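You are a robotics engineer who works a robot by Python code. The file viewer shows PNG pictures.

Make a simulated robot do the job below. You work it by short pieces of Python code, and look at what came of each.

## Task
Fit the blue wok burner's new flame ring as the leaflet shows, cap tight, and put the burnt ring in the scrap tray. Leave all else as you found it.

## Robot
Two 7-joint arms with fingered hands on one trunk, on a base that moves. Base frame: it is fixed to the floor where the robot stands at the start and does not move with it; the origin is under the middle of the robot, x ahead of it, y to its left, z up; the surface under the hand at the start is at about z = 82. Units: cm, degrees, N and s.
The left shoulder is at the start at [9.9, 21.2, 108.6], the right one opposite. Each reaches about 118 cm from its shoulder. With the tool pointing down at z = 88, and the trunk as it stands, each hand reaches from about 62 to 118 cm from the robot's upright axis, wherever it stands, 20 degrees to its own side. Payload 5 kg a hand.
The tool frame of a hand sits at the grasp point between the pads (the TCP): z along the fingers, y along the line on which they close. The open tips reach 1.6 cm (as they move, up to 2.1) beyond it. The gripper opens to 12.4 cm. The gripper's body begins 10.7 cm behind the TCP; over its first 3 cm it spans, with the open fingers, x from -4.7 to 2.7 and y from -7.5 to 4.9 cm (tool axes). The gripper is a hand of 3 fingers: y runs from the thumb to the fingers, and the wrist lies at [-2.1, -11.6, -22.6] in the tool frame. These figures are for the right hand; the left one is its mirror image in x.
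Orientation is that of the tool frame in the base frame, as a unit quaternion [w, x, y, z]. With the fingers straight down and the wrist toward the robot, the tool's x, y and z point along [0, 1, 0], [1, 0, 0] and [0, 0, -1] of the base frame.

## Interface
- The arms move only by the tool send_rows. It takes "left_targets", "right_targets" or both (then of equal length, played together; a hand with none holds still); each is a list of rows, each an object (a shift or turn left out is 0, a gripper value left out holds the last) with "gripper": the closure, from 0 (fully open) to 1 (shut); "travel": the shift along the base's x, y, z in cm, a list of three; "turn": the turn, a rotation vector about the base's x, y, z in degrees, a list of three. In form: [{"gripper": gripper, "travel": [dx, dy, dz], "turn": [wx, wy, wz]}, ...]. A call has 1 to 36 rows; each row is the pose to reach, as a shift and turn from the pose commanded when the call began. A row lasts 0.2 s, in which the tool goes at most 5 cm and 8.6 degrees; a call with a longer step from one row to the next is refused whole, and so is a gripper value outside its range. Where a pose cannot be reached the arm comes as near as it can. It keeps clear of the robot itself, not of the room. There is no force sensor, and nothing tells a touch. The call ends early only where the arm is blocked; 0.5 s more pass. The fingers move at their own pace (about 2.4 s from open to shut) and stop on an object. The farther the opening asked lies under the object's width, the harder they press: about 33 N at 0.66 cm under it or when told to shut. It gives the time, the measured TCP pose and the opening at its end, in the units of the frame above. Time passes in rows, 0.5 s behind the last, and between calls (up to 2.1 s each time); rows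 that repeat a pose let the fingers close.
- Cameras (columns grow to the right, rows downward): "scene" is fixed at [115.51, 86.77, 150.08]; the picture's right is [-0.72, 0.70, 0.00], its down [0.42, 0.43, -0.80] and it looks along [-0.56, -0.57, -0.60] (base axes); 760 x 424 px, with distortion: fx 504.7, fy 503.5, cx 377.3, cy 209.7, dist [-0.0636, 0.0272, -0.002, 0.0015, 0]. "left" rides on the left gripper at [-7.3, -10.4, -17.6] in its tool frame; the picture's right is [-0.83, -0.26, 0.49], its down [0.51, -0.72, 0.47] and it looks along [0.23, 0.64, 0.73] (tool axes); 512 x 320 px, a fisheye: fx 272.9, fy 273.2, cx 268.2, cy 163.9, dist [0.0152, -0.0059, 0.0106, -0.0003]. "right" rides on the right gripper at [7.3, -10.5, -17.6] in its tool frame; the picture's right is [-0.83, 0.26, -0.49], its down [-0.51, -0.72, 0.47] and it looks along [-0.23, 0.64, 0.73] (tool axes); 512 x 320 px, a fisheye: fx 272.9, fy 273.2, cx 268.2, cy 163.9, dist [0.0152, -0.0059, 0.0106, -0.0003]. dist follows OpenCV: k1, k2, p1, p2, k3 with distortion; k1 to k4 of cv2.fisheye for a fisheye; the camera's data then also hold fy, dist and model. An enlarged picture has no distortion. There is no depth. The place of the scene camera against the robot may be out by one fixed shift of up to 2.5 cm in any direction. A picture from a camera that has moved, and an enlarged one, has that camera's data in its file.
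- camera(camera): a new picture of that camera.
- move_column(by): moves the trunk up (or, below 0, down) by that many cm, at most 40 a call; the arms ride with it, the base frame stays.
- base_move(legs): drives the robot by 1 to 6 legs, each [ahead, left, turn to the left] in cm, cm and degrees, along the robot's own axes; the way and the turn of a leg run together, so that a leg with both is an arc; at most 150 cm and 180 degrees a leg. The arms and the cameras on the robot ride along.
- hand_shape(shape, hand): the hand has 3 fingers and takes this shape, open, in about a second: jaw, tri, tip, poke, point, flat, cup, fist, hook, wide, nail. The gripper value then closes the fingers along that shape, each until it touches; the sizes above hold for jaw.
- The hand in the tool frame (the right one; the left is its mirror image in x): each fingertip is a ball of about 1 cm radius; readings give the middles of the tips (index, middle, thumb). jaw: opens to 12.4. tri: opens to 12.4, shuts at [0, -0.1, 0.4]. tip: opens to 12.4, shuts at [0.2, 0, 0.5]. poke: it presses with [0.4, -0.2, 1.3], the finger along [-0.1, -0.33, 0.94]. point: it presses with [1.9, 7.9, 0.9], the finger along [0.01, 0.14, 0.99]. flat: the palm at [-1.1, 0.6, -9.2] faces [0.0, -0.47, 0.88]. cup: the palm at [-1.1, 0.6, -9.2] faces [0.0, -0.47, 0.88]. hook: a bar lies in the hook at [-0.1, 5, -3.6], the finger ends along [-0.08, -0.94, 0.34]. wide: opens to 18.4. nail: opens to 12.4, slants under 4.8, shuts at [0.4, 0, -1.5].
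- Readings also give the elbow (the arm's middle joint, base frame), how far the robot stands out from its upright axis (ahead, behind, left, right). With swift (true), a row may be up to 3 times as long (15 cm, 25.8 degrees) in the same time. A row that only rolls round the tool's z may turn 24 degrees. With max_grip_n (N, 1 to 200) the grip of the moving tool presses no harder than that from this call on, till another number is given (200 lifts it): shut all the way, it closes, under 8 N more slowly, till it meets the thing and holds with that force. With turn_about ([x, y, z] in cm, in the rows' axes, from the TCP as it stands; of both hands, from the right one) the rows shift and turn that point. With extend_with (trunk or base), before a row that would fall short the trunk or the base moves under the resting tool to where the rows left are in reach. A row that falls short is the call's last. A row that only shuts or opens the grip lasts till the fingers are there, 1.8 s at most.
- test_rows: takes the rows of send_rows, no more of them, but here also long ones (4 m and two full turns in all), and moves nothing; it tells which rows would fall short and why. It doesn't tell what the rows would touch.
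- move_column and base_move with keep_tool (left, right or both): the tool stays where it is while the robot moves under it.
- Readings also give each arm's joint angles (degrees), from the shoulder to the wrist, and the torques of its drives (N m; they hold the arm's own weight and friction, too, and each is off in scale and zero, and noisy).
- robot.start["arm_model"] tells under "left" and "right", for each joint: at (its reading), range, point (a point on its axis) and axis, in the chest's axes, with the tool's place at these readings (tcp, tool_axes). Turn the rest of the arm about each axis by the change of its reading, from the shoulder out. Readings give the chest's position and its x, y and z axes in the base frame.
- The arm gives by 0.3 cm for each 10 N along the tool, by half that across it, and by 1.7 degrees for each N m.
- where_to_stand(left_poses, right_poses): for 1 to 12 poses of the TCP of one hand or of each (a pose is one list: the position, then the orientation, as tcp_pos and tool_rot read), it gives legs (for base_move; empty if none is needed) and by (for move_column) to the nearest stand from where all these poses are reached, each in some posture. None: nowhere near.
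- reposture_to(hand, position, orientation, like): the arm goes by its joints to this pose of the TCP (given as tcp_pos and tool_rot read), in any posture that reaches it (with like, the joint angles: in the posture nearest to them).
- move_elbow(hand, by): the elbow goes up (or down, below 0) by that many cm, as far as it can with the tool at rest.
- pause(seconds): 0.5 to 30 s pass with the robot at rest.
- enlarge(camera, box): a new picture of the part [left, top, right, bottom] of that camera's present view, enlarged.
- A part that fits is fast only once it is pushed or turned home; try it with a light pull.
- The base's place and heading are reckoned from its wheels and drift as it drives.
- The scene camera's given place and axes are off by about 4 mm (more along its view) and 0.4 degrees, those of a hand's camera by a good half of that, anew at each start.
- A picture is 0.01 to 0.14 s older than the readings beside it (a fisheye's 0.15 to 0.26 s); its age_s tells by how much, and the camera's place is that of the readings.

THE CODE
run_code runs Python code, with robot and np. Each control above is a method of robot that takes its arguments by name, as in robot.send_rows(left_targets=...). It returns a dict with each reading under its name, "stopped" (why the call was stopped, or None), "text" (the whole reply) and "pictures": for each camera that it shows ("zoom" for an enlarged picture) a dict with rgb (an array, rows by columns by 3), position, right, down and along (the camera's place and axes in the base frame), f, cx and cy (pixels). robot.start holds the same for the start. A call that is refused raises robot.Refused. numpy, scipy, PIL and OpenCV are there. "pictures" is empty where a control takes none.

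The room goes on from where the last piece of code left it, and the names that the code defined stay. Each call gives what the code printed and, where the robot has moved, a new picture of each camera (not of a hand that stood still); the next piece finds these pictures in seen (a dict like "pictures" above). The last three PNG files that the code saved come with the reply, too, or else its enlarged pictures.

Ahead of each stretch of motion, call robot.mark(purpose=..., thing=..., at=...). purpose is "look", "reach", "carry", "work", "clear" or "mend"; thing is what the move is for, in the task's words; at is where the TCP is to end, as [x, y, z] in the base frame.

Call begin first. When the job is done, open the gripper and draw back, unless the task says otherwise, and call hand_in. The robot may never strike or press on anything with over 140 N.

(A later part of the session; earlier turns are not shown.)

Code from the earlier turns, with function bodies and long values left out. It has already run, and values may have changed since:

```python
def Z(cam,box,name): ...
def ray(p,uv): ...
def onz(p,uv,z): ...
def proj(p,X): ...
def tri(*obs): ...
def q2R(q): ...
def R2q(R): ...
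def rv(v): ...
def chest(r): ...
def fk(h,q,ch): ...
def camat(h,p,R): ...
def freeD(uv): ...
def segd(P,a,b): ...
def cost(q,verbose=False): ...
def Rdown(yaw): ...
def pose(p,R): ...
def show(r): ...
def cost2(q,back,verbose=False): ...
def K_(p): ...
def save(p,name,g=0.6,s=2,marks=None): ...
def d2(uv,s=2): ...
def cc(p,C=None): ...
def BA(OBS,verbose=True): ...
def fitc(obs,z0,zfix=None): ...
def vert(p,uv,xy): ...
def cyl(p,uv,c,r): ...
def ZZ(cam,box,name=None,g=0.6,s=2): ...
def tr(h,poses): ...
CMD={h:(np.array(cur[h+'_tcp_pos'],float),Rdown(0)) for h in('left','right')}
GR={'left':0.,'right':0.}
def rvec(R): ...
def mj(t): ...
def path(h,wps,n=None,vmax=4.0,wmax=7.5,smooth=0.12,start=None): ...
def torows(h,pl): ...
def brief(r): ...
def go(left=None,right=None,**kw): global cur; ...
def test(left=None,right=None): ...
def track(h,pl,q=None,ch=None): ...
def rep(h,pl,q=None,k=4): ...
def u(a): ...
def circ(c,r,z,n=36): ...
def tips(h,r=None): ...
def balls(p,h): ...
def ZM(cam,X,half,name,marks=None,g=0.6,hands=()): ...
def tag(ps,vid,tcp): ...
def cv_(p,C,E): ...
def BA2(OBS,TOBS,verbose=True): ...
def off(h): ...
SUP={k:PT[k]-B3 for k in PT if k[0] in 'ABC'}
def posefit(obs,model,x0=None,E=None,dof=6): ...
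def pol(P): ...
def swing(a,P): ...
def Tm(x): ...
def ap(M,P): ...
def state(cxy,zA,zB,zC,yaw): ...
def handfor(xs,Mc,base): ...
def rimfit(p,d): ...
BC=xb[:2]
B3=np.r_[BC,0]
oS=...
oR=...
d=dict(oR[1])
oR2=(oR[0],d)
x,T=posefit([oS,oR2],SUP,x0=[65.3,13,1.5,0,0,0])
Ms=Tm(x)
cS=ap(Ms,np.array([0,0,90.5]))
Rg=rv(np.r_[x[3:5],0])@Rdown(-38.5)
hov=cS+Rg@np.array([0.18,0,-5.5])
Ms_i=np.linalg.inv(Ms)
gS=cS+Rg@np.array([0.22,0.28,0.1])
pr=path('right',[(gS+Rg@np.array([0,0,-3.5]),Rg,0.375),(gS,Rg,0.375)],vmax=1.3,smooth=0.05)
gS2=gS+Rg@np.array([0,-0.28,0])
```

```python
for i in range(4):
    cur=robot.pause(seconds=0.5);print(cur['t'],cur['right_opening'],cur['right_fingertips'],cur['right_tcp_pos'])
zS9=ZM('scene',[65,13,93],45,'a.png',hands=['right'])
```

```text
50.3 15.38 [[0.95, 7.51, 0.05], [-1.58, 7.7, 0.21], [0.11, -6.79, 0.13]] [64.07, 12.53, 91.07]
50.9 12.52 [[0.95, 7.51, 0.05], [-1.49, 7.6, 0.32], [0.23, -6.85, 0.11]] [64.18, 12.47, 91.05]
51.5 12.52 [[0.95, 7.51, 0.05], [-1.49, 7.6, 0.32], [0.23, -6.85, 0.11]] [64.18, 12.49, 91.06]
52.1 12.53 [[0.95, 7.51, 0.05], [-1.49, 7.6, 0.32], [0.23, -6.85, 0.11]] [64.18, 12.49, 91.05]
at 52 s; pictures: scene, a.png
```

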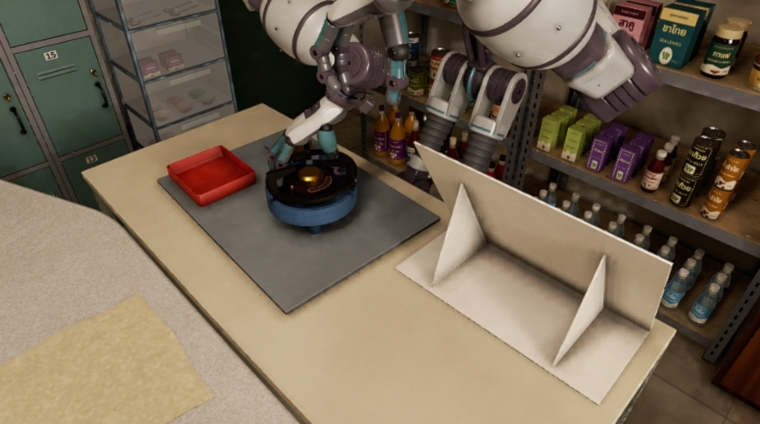

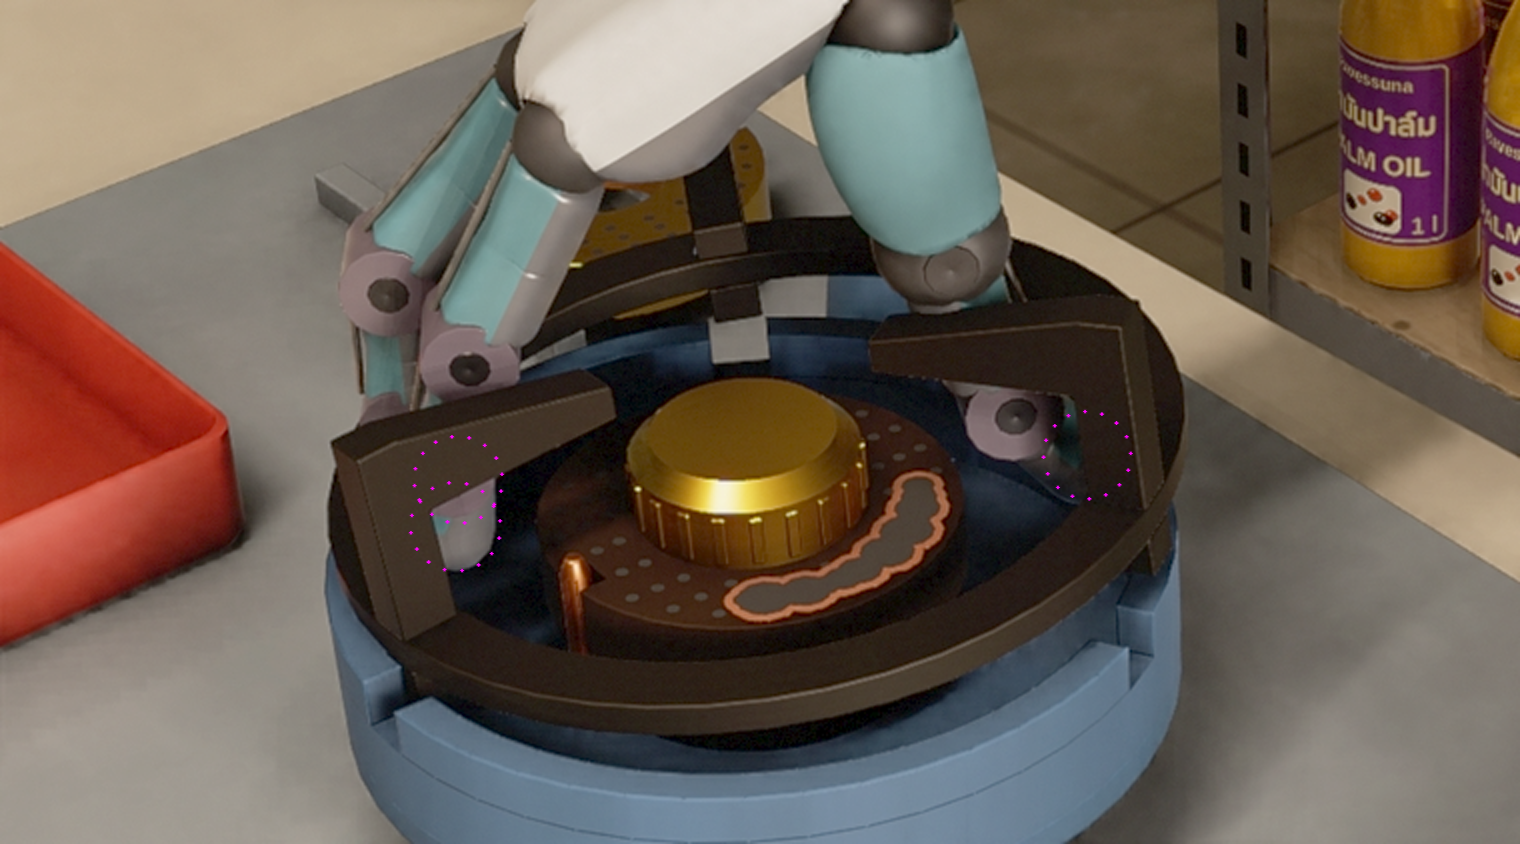

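```python
p0,R0_=CMD['right'];pt=p0+[0,0,1.6]
robot.mark(purpose='carry',thing='pan support',at=pt.tolist())
r=go(right=path('right',[(pt,R0_)],vmax=0.5))
for i in range(2):
    cur=robot.pause(seconds=0.5);print(cur['t'],cur['right_opening'],cur['right_fingertips'],cur['right_tcp_pos'])
zS9=ZM('scene',[65,13,93],45,'a.png',hands=['right'])
zR6=ZM('right',[64.4,12,95],135,'b.png')
zL7=ZM('left',[65,13,93],58,'c.png')
```

```text
t 54.3 stopped None
left [ 70.09  34.91 120.01] err [ 0.09 -0.09  0.01] rot err [ 0.01 -0.11  0.1 ] open 7.31 
  q [81.3, 50.3, -28.6, 89.2, 98.5, -102.1, -45.3] elbow [34.69, 57.04, 118.07] 
  tips [[-0.74, 4.69, 0.57], [1.54, 4.6, 0.54], [0.04, -4.81, 0.24]] tq [37.48, 13.63, 16.81, 8.27, 0.64, 0.83, 0.4]
right [64.5  12.17 92.45] err [ 0.04 -0.1  -0.04] rot err [-0.52 -0.54  0.19] open 12.56 
  q [109.1, 9.3, -107.4, 101.2, -121.1, 96.1, -45.8] elbow [52.98, -25.6, 128.66] 
  tips [[0.95, 7.51, 0.05], [-1.61, 7.99, 0.15], [0.34, -6.84, 0.07]] tq [65.36, 0.77, 14.9, 1.65, -0.73, 0.32, 0.09]
chest [3.37, -0.0, 131.31] [0.21, 0.38, -0.1]
54.9 15.44 [[0.95, 7.51, 0.05], [-1.52, 7.95, 0.08], [0.51, -7.06, -0.03]] [64.57, 12.18, 92.45]
55.4 15.38 [[0.95, 7.51, 0.05], [-1.53, 7.88, 0.24], [0.47, -7.11, 0.02]] [64.59, 12.19, 92.47]
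at 55 s; pictures: scene, right, a.png, b.png, c.png
```

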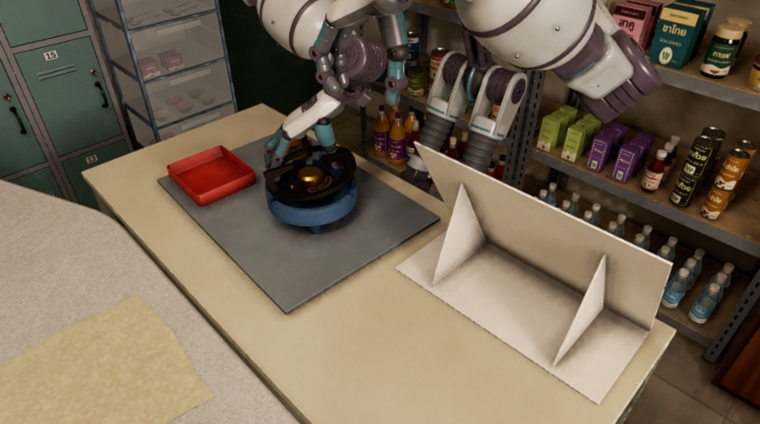

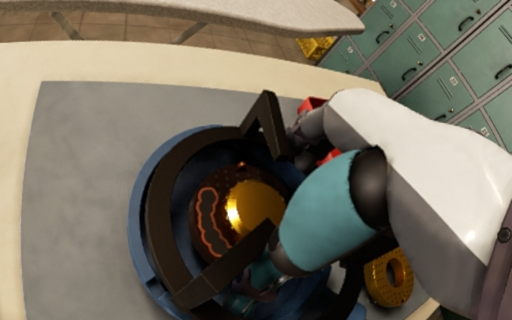

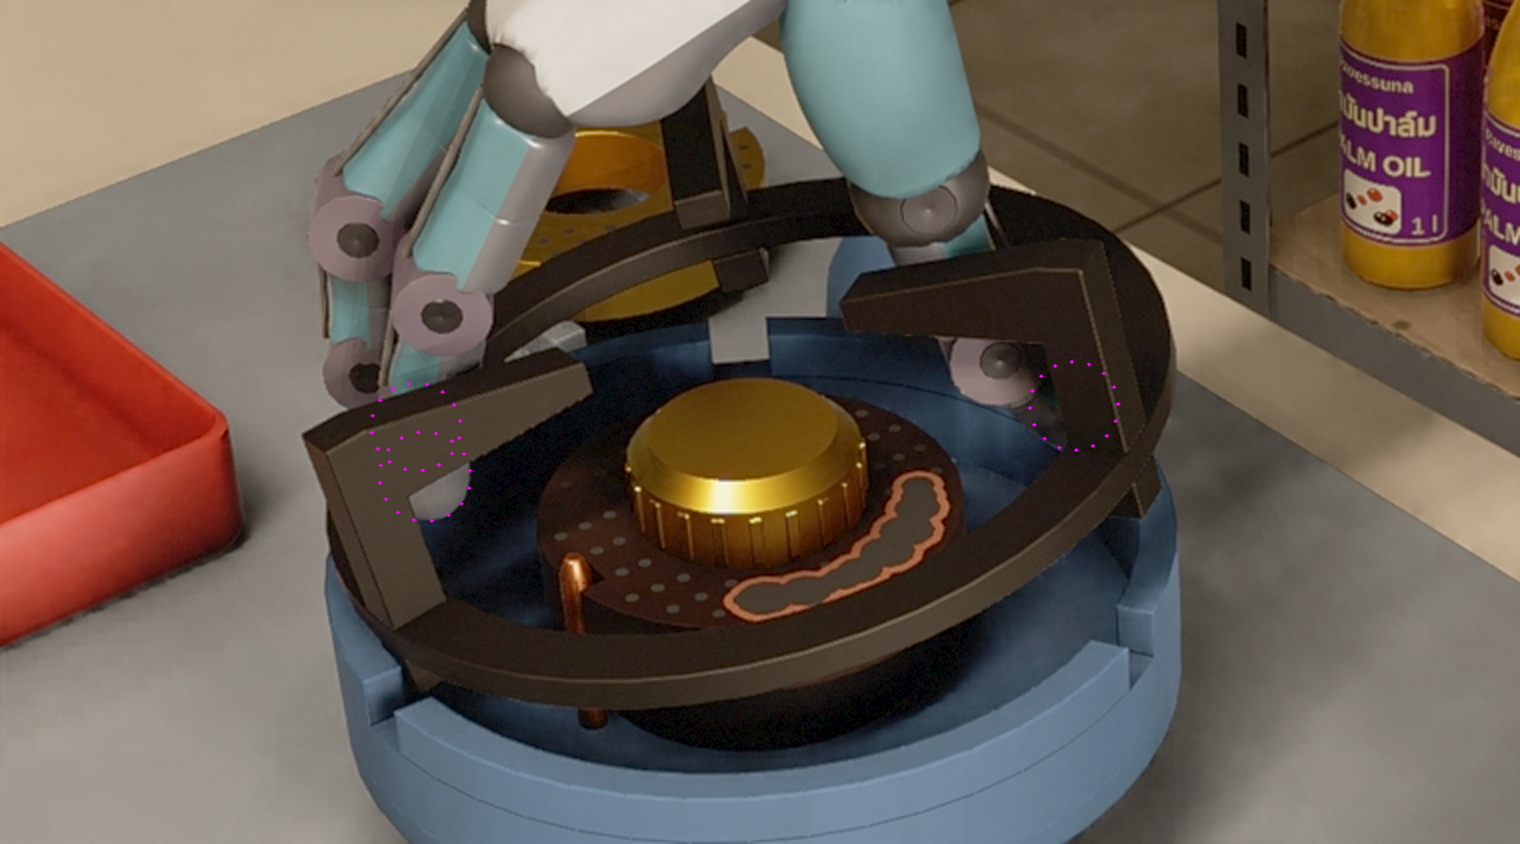

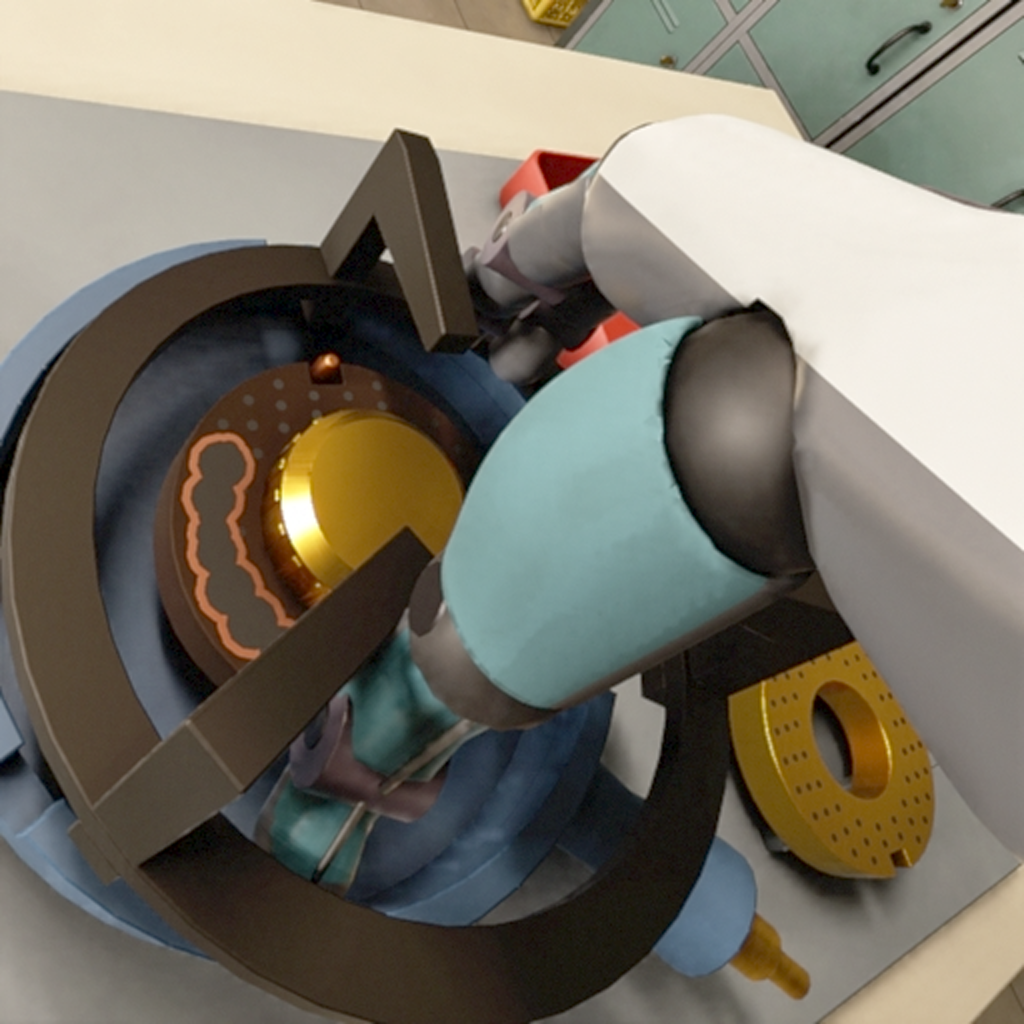

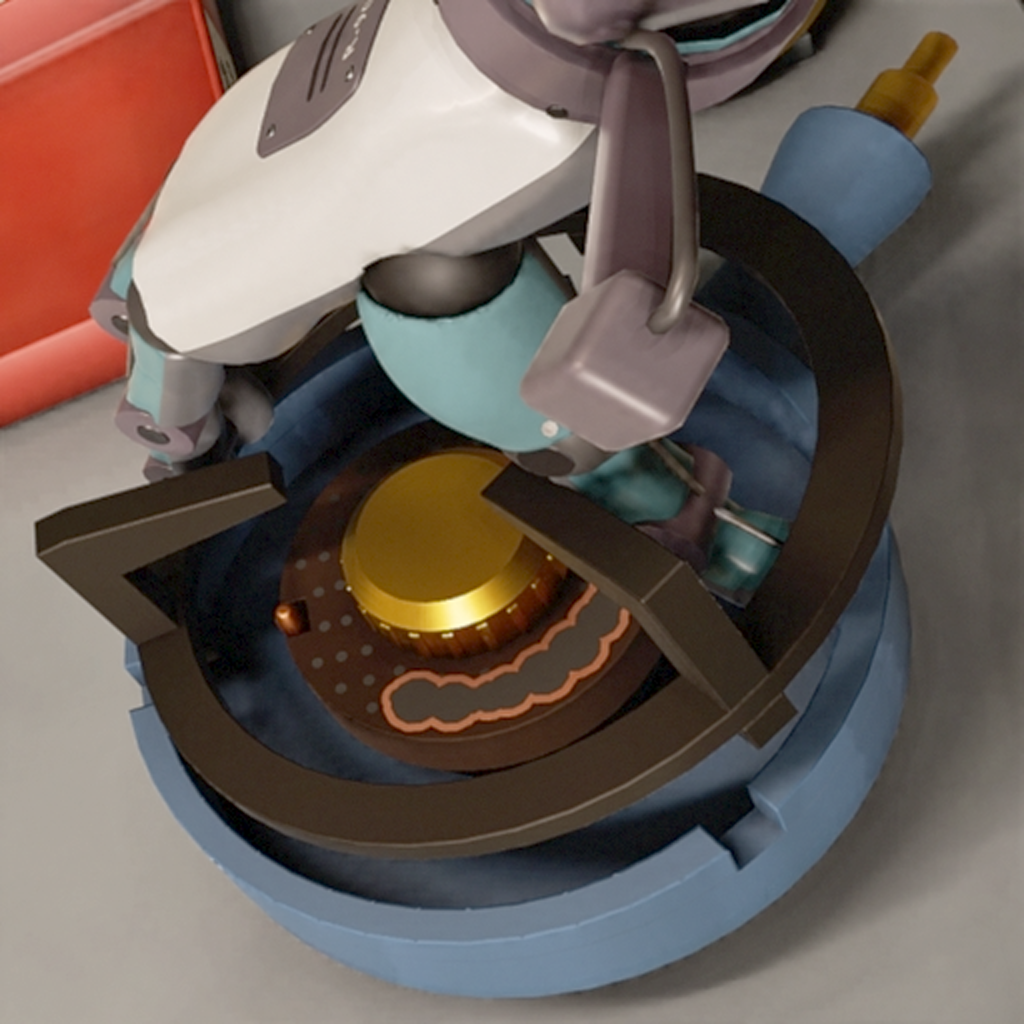

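```python
oS=(zS9,dict(A2=(303,434),A1=(328,452),A4=(559,346),A3=(585,363),C3=(840,301),C4=(858,275),C1=(1083,269),C2=(1100,241),B3=(676,200),B4=(724,191)))
oR=(zR6,dict(A1=(397,128),A2=(430,137),A3=(443,338),A4=(478,336),C3=(407,527),C1=(189,722),C2=(243,790)))
oL=(zL7,dict(A2=(35,523),A1=(38,556),A4=(268,451),A3=(271,484),C3=(481,494),C4=(513,462),C1=(641,605),C2=(686,561)))
posefit([oS],SUP,x0=[65.3,13,1.5,0,0,0])
x,T=posefit([oS,oR],SUP,x0=[65.3,13,1.5,0,0,0])
Ms=Tm(x);Ms_i=np.linalg.inv(Ms)
for t in tips('right'):
    q=ap(Ms_i,t);print('r hoop %.2f ang %.0f z %.2f  r burner %.2f z %.2f'%(np.hypot(*q[:2]),np.degrees(np.arctan2(q[1],q[0])),q[2],np.hypot(*(t[:2]-BC)),t[2]))
for a in range(-120,180,30): print(a,pol(T(u(a)*9.8+[0,0,90.13])))
for a in (-6.55,113.2,-126.6): print('lug',a,pol(T(u(a)*9.7+[0,0,89.1])))
zS12=ZM('scene',tips('right')[:2].mean(0),16,'a.png',g=0.45)
zR8=ZM('right',tips('right')[:2].mean(0),28,'b.png',g=0.4)
```

```text
fit [64.55 11.71  1.64  5.99  8.09  1.51] max res 0.080
fit [64.56 11.79  1.66  6.03  8.2   1.34] max res 0.097
r hoop 7.36 ang -30 z 91.82  r burner 7.22 z 92.18
r hoop 7.74 ang -49 z 91.61  r burner 8.07 z 91.93
r hoop 7.27 ang 134 z 89.75  r burner 7.44 z 92.70
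-120 [  11.35 -121.2    91.6 ]
-90 [ 10.91 -95.32  90.77]
-60 [ 10.15 -67.92  90.21]
-30 [  9.29 -38.1   90.09]
0 [ 8.57 -5.49 90.42]
30 [ 8.2  29.28 91.13]
60 [ 8.27 64.59 92.02]
90 [ 8.72 98.71 92.85]
120 [  9.44 130.63  93.4 ]
150 [ 10.25 160.11  93.53]
lug -6.55 [  8.44 -12.45  89.32]
lug 113.2 [  9.34 124.11  92.28]
lug -126.6 [  11.3  -127.73   90.78]
at 55 s; pictures: a.png, b.png
```

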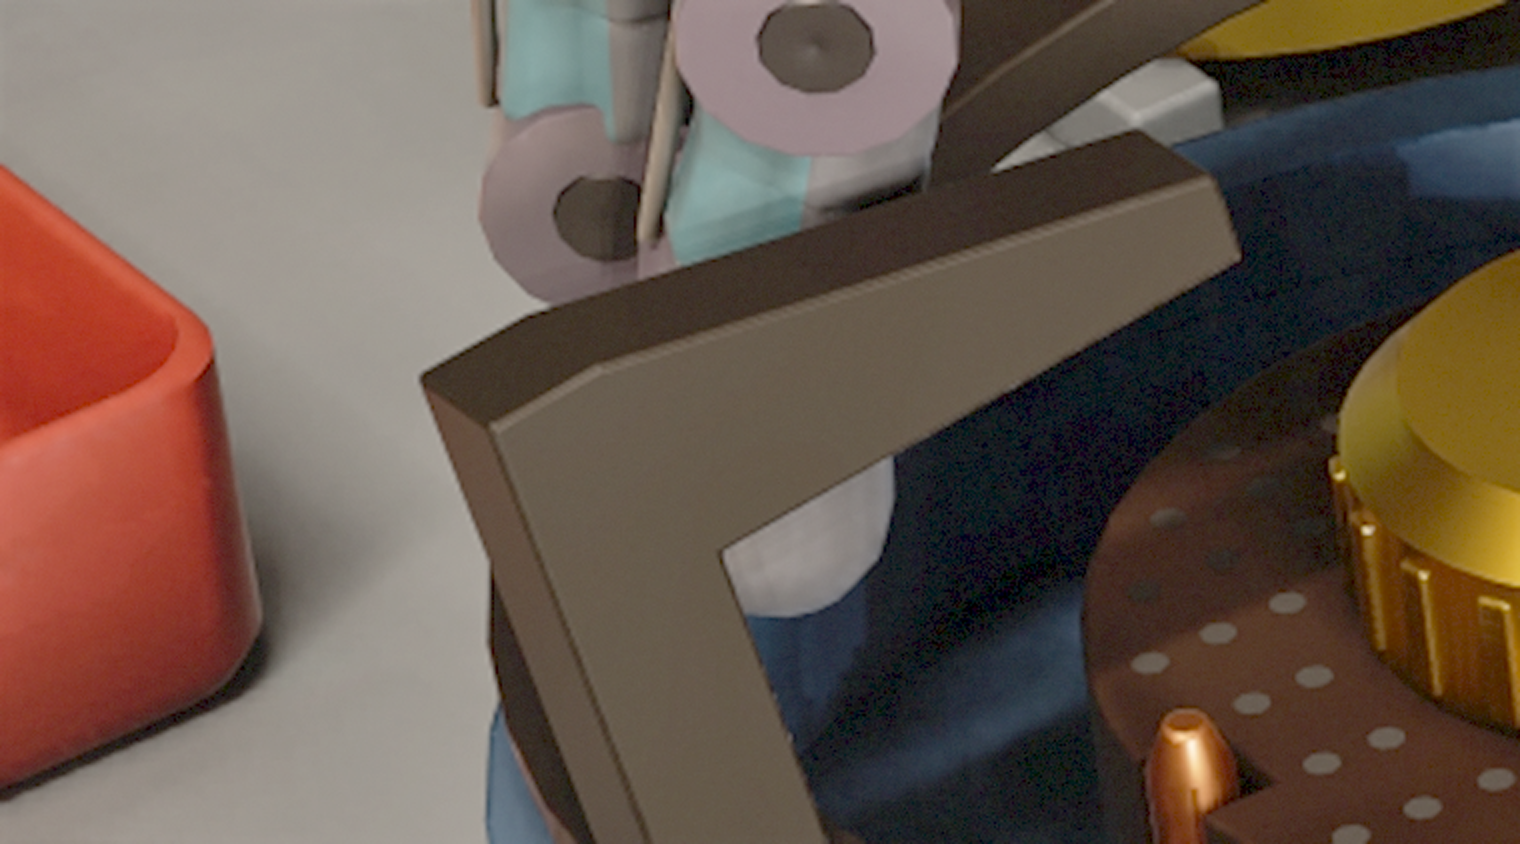

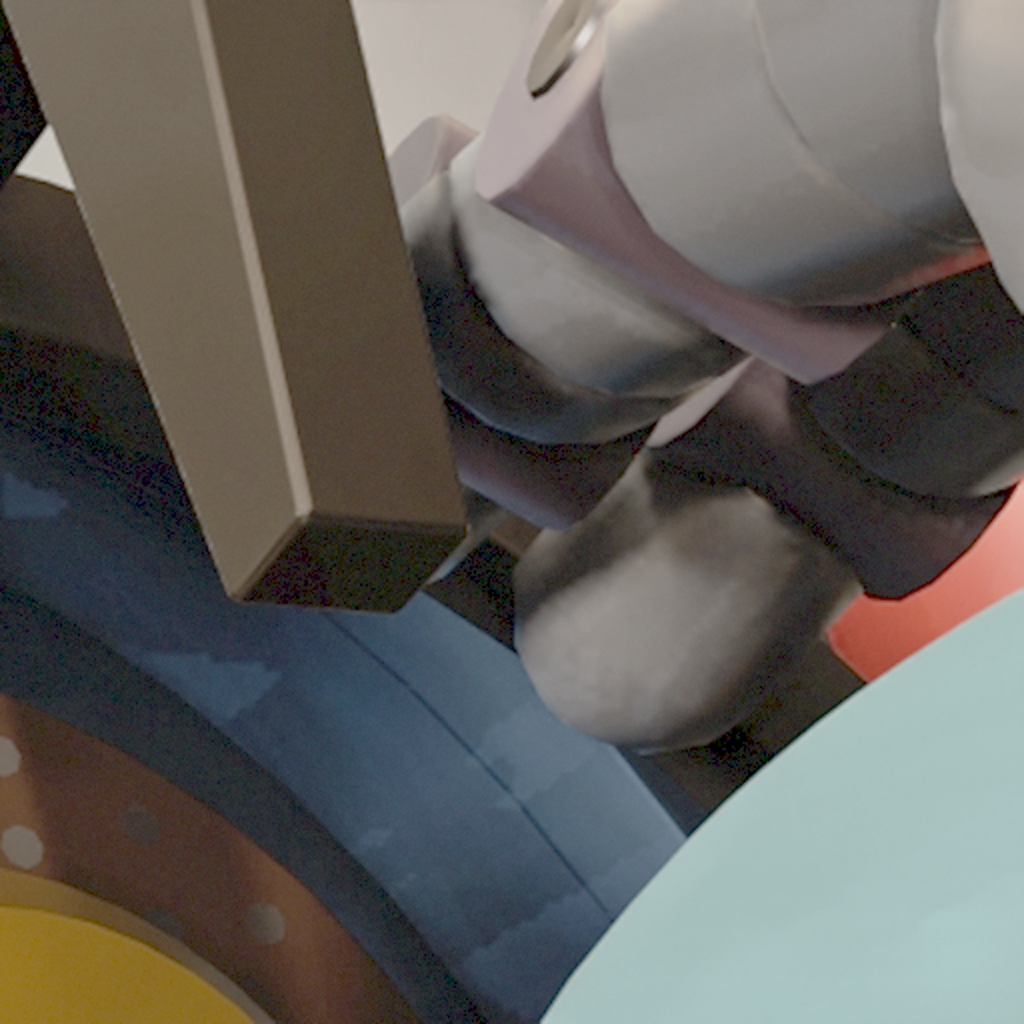

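```python
ax=np.r_[x[3:5],0];ax/=np.linalg.norm(ax);pv=B3+u(-42)*9.3+[0,0,90.13]
p0,R0_=CMD['right']
def sw(a,P): return rv(-ax*a)@(P-pv)+pv
print([pol(sw(6.6,T(u(b)*9.0+[0,0,89.1]))) for b in(-6.55,113.2,-126.6)])
pr=[(sw(a,p0),rv(-ax*a)@R0_,0.28) for a in 6.6*mj(np.linspace(0,1,7)[1:])]
pe,Re=pr[-1][:2]
pr+=[(pe,Re,0.385)]*3
test(right=pr)
robot.mark(purpose='mend',thing='pan support',at=pe.tolist())
r=go(right=pr)
zS9=ZM('scene',[65,13,93],45,'a.png',hands=['right'])
zL7=ZM('left',[65,13,93],58,'b.png',hands=['right'])
```

```text
[array([  7.84, -13.4 ,  89.18]), array([  8.77, 125.15,  90.15]), array([  10.6 , -127.96,   89.68])]
9 every row is in reach
t 62.5 stopped None
left [ 69.85  34.91 120.15] err [-0.15 -0.09  0.15] rot err [ 0.02 -0.23  0.1 ] open 7.31 
  q [81.3, 50.3, -28.6, 89.2, 98.5, -102.1, -45.3] elbow [34.69, 57.04, 118.07] 
  tips [[-0.74, 4.69, 0.57], [1.54, 4.6, 0.54], [0.04, -4.81, 0.24]] tq [36.73, 14.01, 16.38, 8.93, 0.69, 0.92, 0.36]
right [64.01 12.7  92.35] err [-0.29  0.31  1.  ] rot err [ 1.76  1.32 -0.45] open 13.85 
  q [109.2, 7.3, -108.8, 101.4, -123.2, 98.4, -42.7] elbow [53.04, -23.95, 128.65] 
  tips [[0.95, 7.51, 0.05], [-1.43, 7.58, 0.13], [0.14, -8.62, -0.51]] tq [48.62, 2.58, 6.33, 0.93, 0.02, 0.7, -0.85]
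chest [3.16, -0.07, 131.4] [0.21, 0.38, -0.1]
at 63 s; pictures: scene, right, a.png, b.png
```

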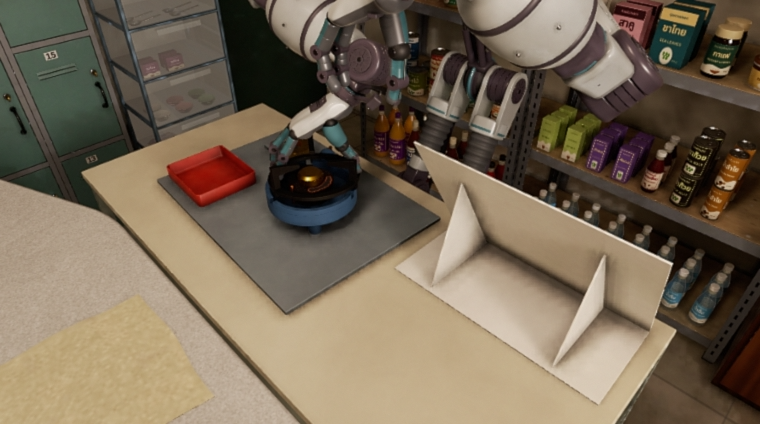

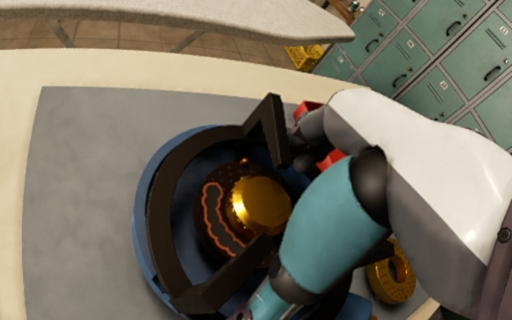

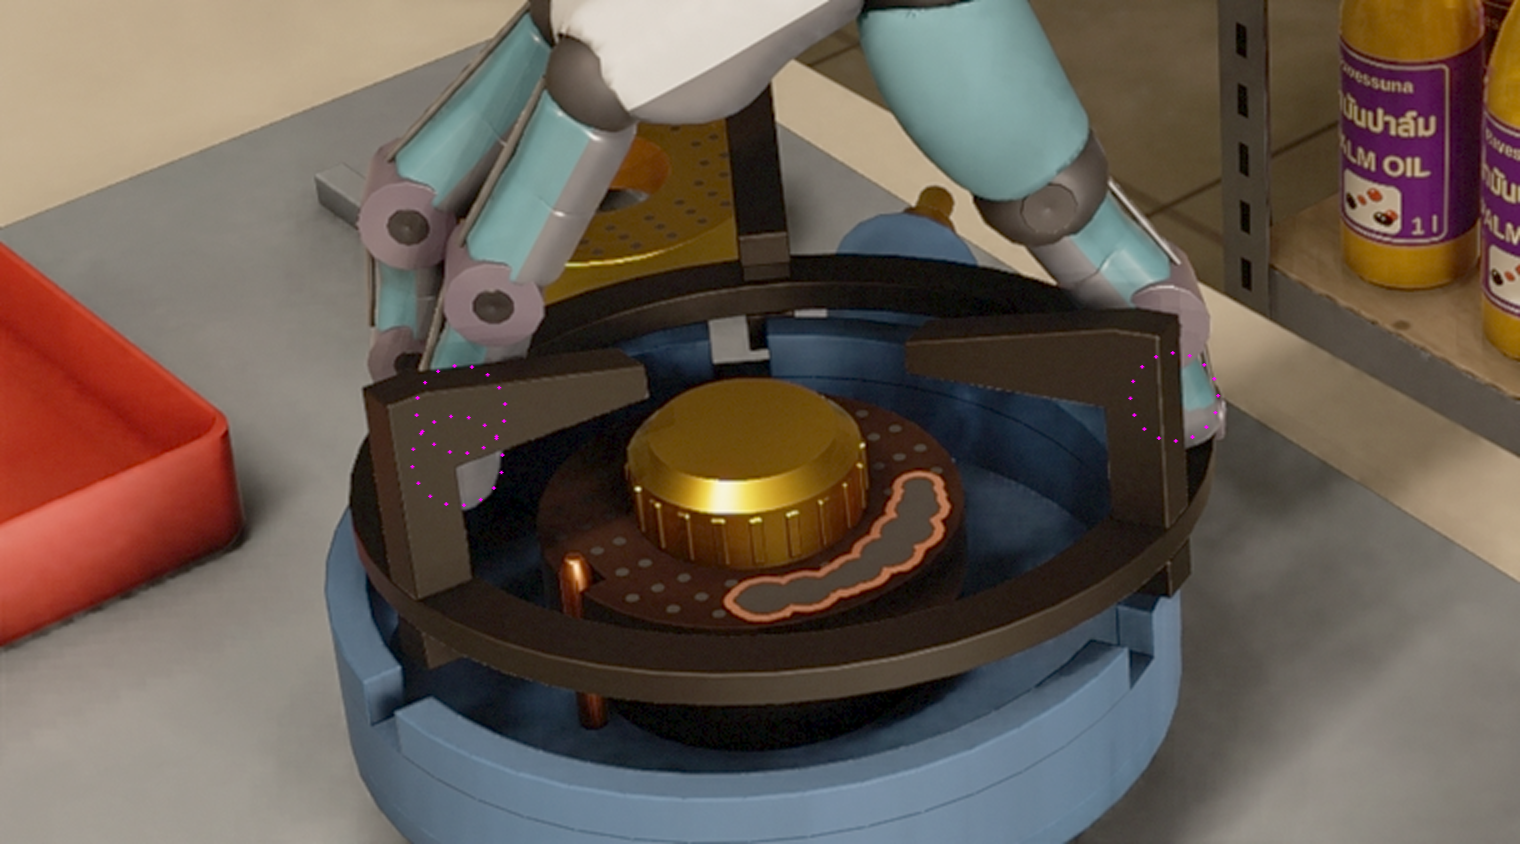

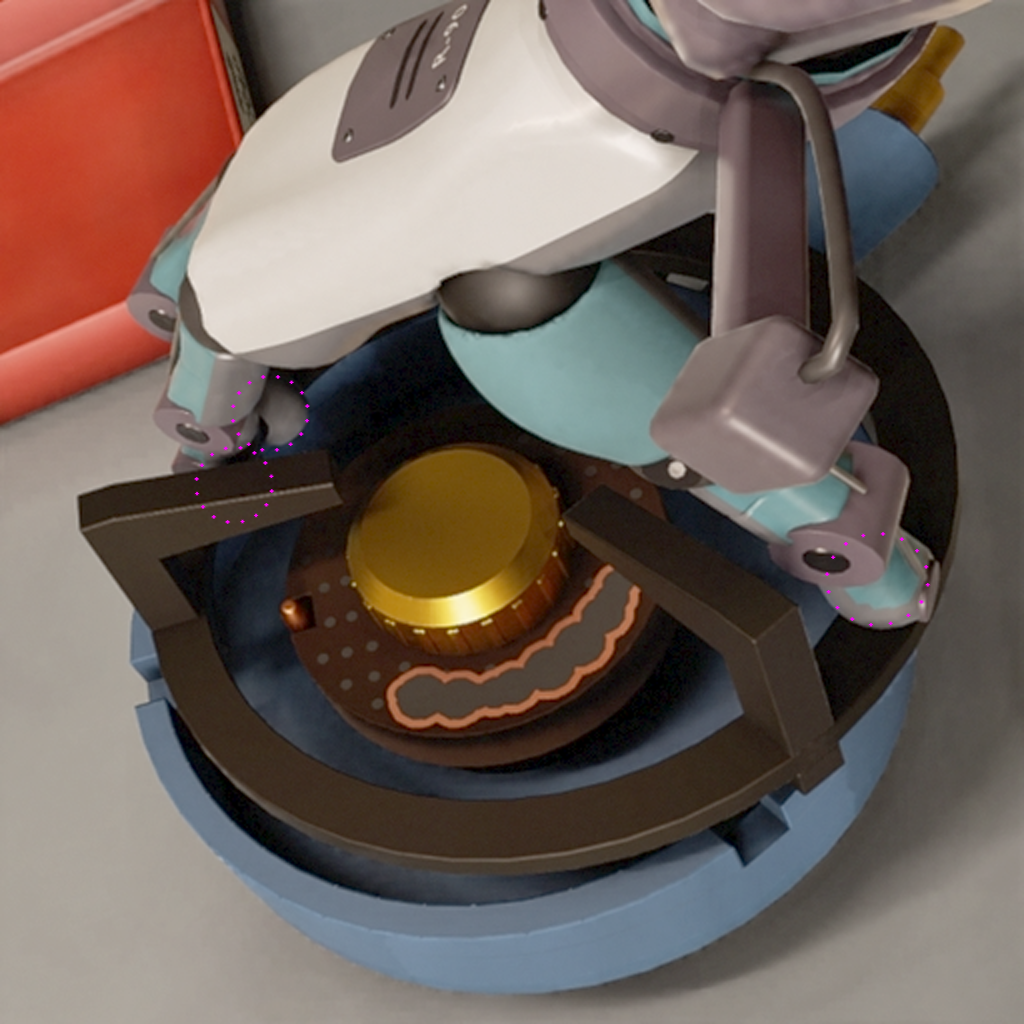

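```python
p0,R0_=CMD['right']
aBn=-126.6+1.5
hovB=np.r_[np.array([63.9,12.4])+u(aBn)[:2]*6.7,102.5]
RBr=Rdown(aBn+180)
robot.mark(purpose='mend',thing='pan support',at=hovB.tolist())
pr=path('right',[(p0+[0,0,8.5],Rdown(-38.5),0.385),(hovB,RBr,0.385)],vmax=2.5,smooth=0.08)
test(right=pr);rep('right',pr)
r=go(right=pr)
cur=robot.hand_shape(shape='tip',hand='right');GR['right']=0.;brief(cur)
zS9=ZM('scene',[64,12,94],48,'a.png',hands=['right'])
zL7=ZM('left',[64,12,93],58,'b.png',hands=['right'])
zR6=ZM('right',[63,11,94],110,'c.png',hands=['right'])
```

```text
19 every row is in reach
0 [ 109.    7. -110.  101. -124.   99.  -43.] el [ 53. -23. 129.] wr [ 53.  18. 114.] e0.0 leaf 21.7
4 [ 114.   10. -105.  104. -118.  100.  -50.] el [ 53. -26. 133.] wr [ 53.  17. 122.] e0.0 leaf 25.9
8 [ 118.   18. -107.  114. -126.   84.  -71.] el [ 51. -33. 136.] wr [ 51.  10. 123.] e0.0 leaf 33.1
12 [ 120.   27. -109.  119. -128.   64.  -96.] el [ 49. -40. 137.] wr [ 52.   2. 124.] e0.0 leaf 39.6
16 [ 123.   33. -113.  119. -117.   43. -130.] el [ 46. -44. 139.] wr [ 54.  -3. 125.] e0.0 leaf 44.3
18 [ 124.   33. -113.  118. -112.   40. -137.] el [ 46. -45. 139.] wr [ 55.  -4. 125.] e0.0 leaf 44.9
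t 66.6 stopped None
left [ 69.92  34.96 120.15] err [-0.08 -0.04  0.15] rot err [ 0.01 -0.11  0.1 ] open 7.31 
  q [80.9, 50.3, -28.7, 89.1, 98.4, -101.9, -45.4] elbow [34.67, 56.83, 117.99] 
  tips [[-0.74, 4.69, 0.57], [1.54, 4.6, 0.54], [0.04, -4.81, 0.24]] tq [35.65, 12.89, 17.02, 7.96, 0.69, 0.77, 0.37]
right [ 60.08   6.96 102.71] err [0.03 0.04 0.21] rot err [-0.07  0.14  0.19] open 13.27 
  q [124.1, 33.3, -113.4, 118.5, -112.2, 39.9, -137.7] elbow [45.87, -44.62, 139.8] 
  tips [[0.92, 7.6, 0.25], [-1.43, 7.58, 0.13], [-0.01, -7.68, 0.07]] tq [56.37, -1.04, 13.64, -1.43, -0.17, -0.85, 0.02]
chest [3.23, 0.0, 131.62] [0.21, 0.38, -0.1]
t 67.6 stopped None
left [ 69.92  34.94 120.16] err [-0.08 -0.06  0.16] rot err [ 0.01 -0.11  0.1 ] open 7.31 
  q [80.9, 50.3, -28.7, 89.1, 98.4, -101.9, -45.4] elbow [34.67, 56.83, 117.99] 
  tips [[-0.74, 4.69, 0.57], [1.54, 4.6, 0.54], [0.04, -4.81, 0.24]] tq [35.92, 13.53, 16.31, 9.17, 0.56, 0.89, 0.36]
right [ 60.08   6.93 102.69] err [0.03 0.01 0.19] rot err [-0.07  0.14 -0.07] open 11.2 
  q [124.1, 33.3, -113.4, 118.5, -112.2, 40.0, -137.5] elbow [45.87, -44.62, 139.8] 
  tips [[0.01, 7.13, 0.24], [-1.37, -0.4, -5.41], [0.0, -7.38, 0.22]] tq [56.01, -1.54, 12.91, -1.56, -0.18, -0.79, 0.06]
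chest [3.23, -0.01, 131.62] [0.21, 0.38, -0.1]
at 70 s; pictures: scene, right, a.png, b.png, c.png
```

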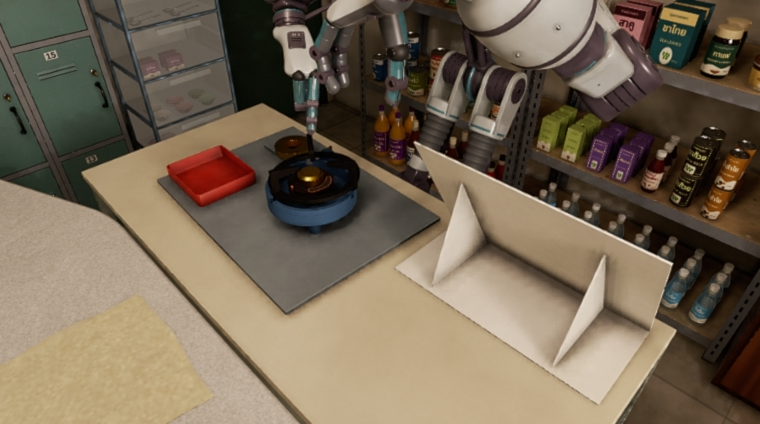

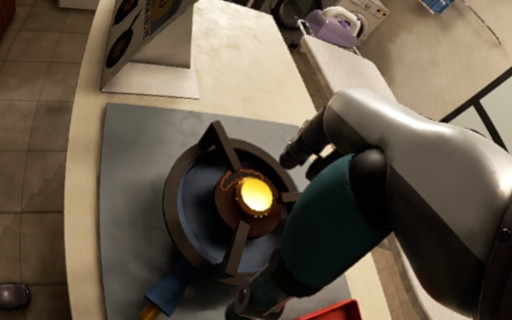

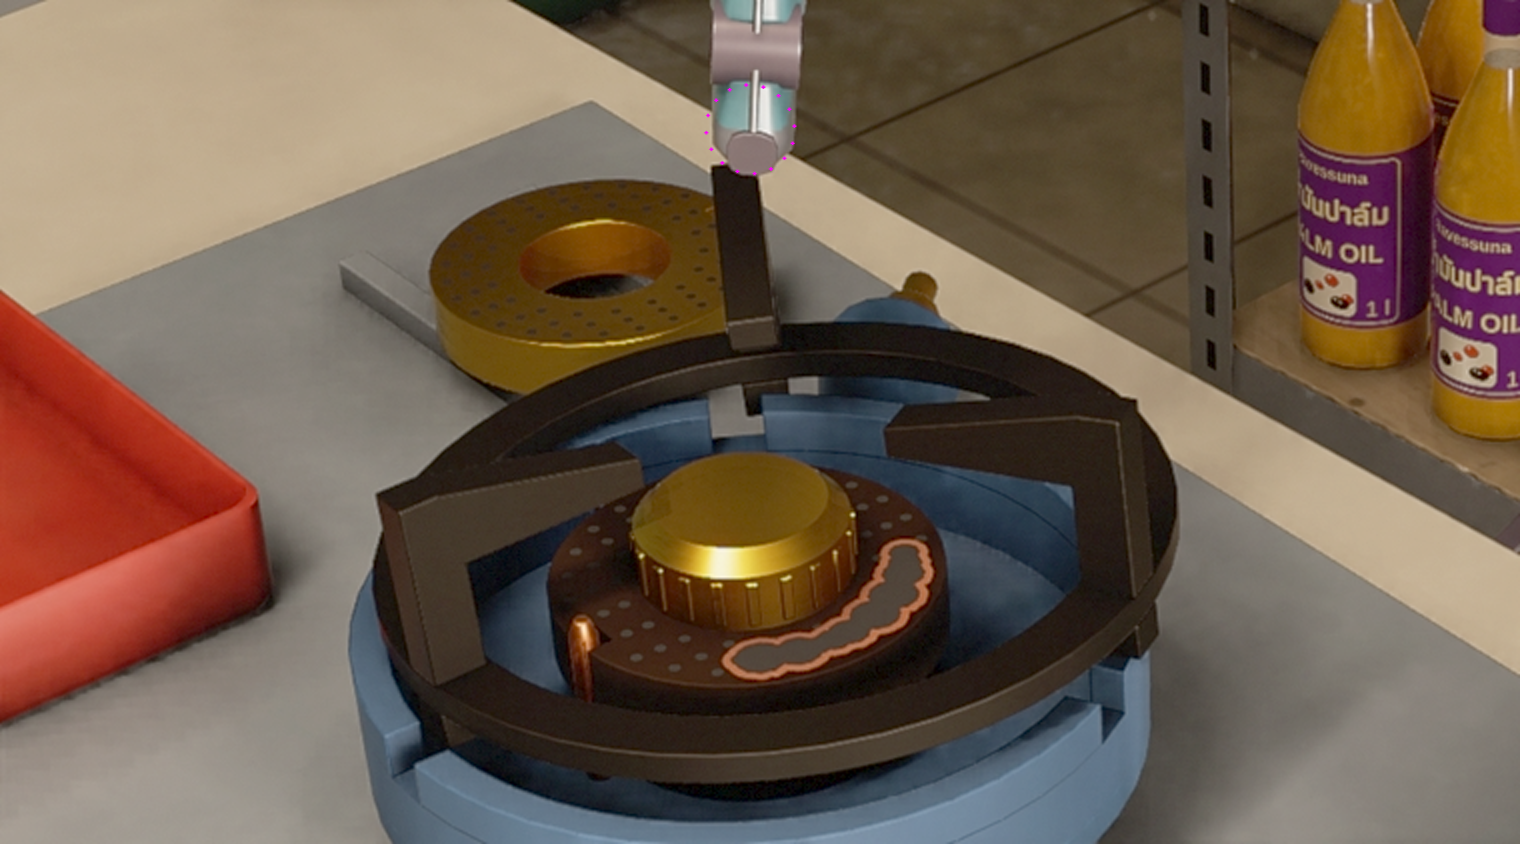

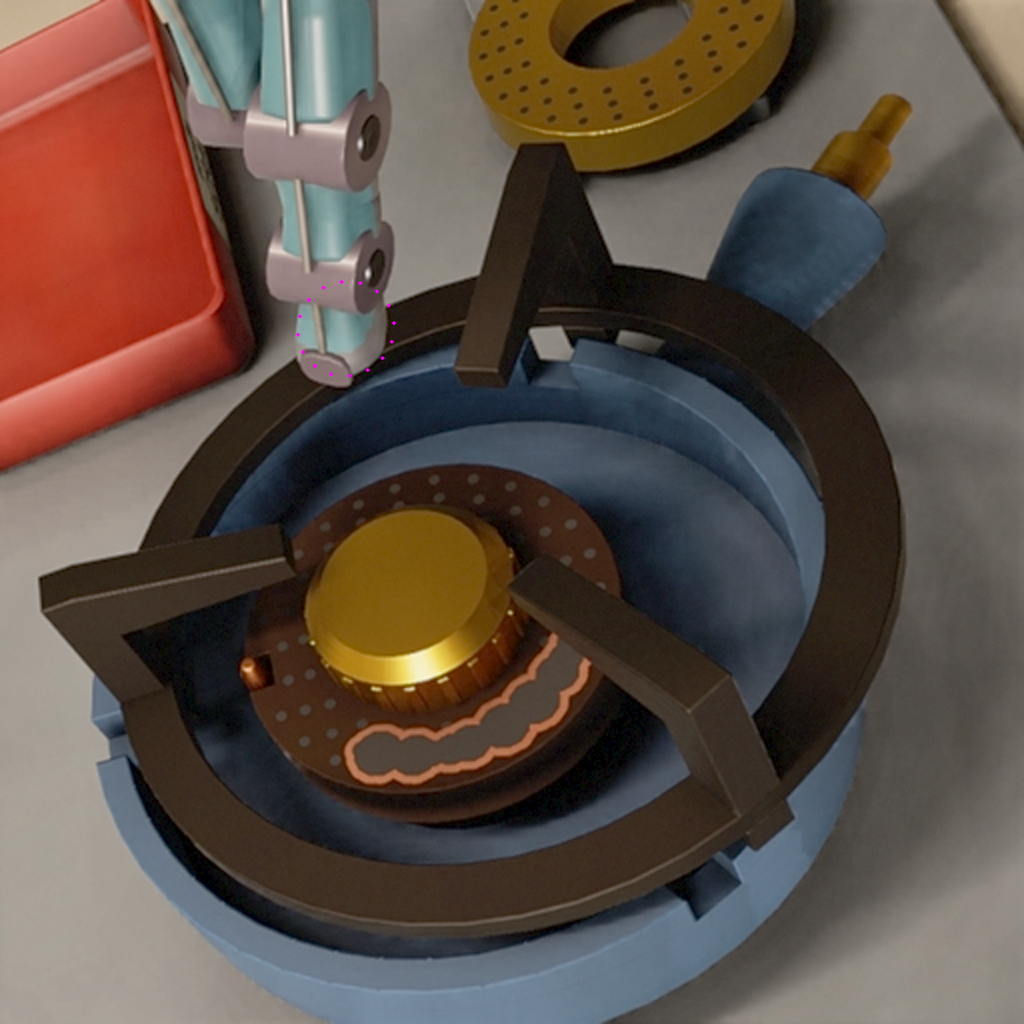

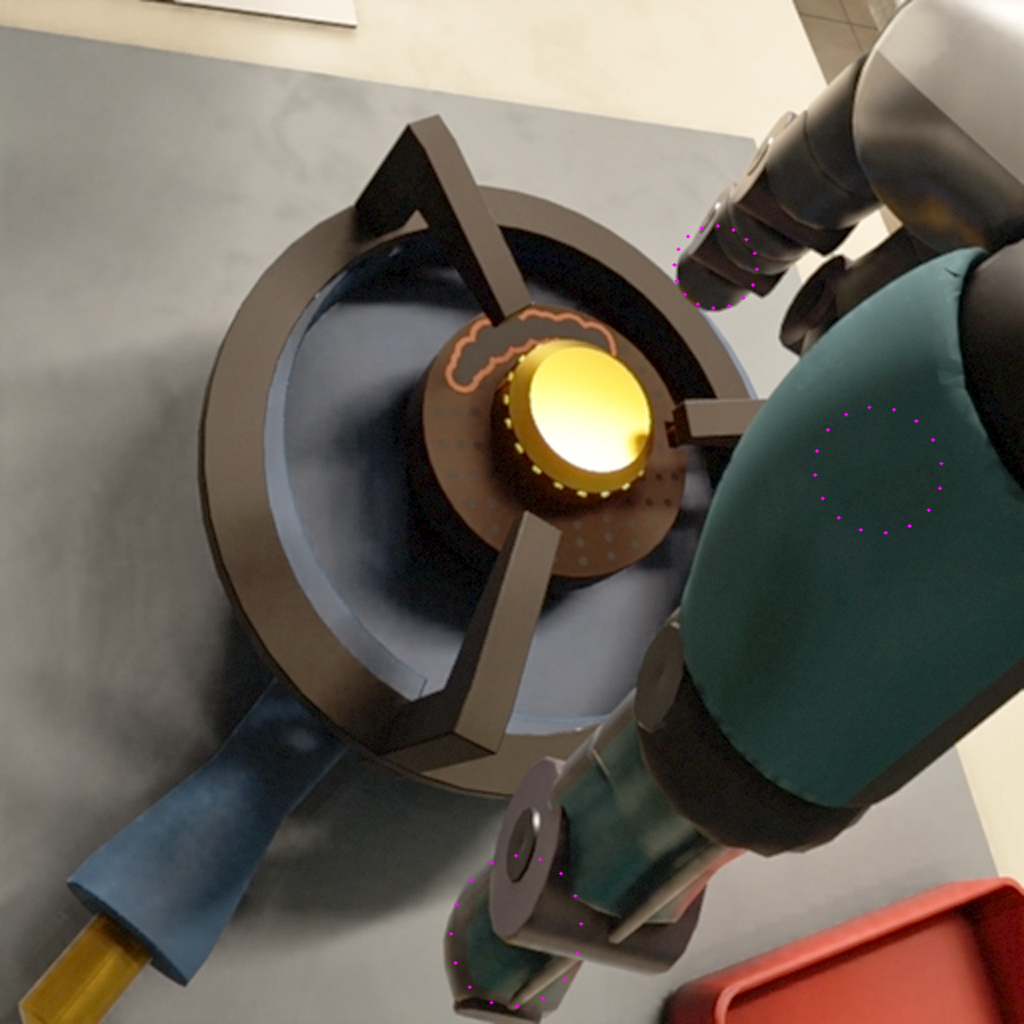

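```python
oS=(zS9,dict(A2=(377,494),A1=(399,514),A4=(615,442),A3=(640,461),C3=(885,428),C4=(903,405),C1=(1119,422),C2=(1137,399),B3=(728,321),B4=(774,317),B1=(711,167)))
oR=(zR6,dict(C2=(409,124),C1=(437,115),C4=(505,316),C3=(531,303),B4=(526,511),B3=(561,531),B2=(455,732),B1=(496,753),A3=(684,399),A4=(690,436)))
posefit([oS],SUP,x0=[65.3,13,1.5,0,0,0]);xR,TR=posefit([oR],SUP,x0=[65.3,13,1.5,0,0,0])
x,T=posefit([oS,oR],SUP,x0=[65.3,13,1.5,0,0,0])
Ms=Tm(x);Ms_i=np.linalg.inv(Ms)
eB=(SUP['B1']+SUP['B2'])/2-(SUP['B3']+SUP['B4'])/2;eB[2]=0;eB/=np.linalg.norm(eB)
tipS=(SUP['B3']+SUP['B4'])/2;postS=(SUP['B1']+SUP['B2'])/2
print(tipS,postS,np.hypot(*tipS[:2]),np.hypot(*postS[:2]),np.degrees(np.arctan2(eB[1],eB[0])))
iS=np.r_[tipS[:2]-eB[:2]*1.0,94.2];thS=np.r_[postS[:2]+eB[:2]*1.1,93.0]
def radial(M,zi=0.5,zt=0.35):
    a=ap(M,iS);b=ap(M,thS);L=np.linalg.norm(a-b);y=(a-b)/L
    xx=np.cross(y,-M[:3,2]);xx/=np.linalg.norm(xx);z=np.cross(xx,y)
    R=np.stack([xx,y,z],1);R=R@rv([-np.degrees((zi-zt)/L),0,0])
    return (a+b)/2-R@np.array([0,-0.05,(zi+zt)/2]),R,L
gR,RR,L=radial(Ms);print(gR,RR,L)
hov=gR+[0,0,3.6]
robot.mark(purpose='reach',thing='pan support',at=gR.tolist())
r=go(right=path('right',[(hov,RR,0.37)],n=7))
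zS9=ZM('scene',[61,8,96],28,'a.png',hands=['right'])
zR6=ZM('right',[60.5,8,95],90,'b.png',hands=['right'])
```

```text
fit [64.15 12.34  0.56  2.94  1.5   0.85] max res 0.046
fit [64.24 12.21  0.4   3.14  1.24  0.98] max res 0.045
fit [64.11 12.19  0.49  2.78  1.54  0.93] max res 0.080
[-2.18 -2.9  94.52] [-5.83 -7.85 95.71] 3.6306904377402307 9.777689531221737 -126.46043749192339
[60.23  6.55 94.35] [[-0.81  0.58  0.07]
 [ 0.58  0.79  0.18]
 [ 0.05  0.18 -0.98]] 8.33392194423114
t 72.0 stopped None
left [ 69.93  34.95 120.15] err [-0.07 -0.05  0.15] rot err [ 0.01 -0.11  0.1 ] open 7.31 
  q [80.6, 50.3, -28.8, 89.0, 98.3, -101.8, -45.6] elbow [34.49, 56.97, 118.28] 
  tips [[-0.74, 4.69, 0.57], [1.54, 4.6, 0.54], [0.04, -4.81, 0.24]] tq [35.96, 13.1, 17.22, 7.84, 0.66, 0.91, 0.34]
right [60.2   6.4  98.03] err [-0.03 -0.15  0.08] rot err [-0.13 -0.02 -0.06] open 7.55 
  q [112.4, 39.5, -110.5, 120.2, -132.3, 32.7, -129.2] elbow [44.05, -49.13, 131.54] 
  tips [[0.02, 4.42, 0.5], [-1.27, -0.39, -5.74], [-0.02, -4.99, 0.39]] tq [53.24, 0.0, 13.1, 3.04, -0.36, -0.87, 0.08]
chest [3.12, 0.06, 131.69] [0.21, 0.38, -0.1]
at 72 s; pictures: scene, right, a.png, b.png
```

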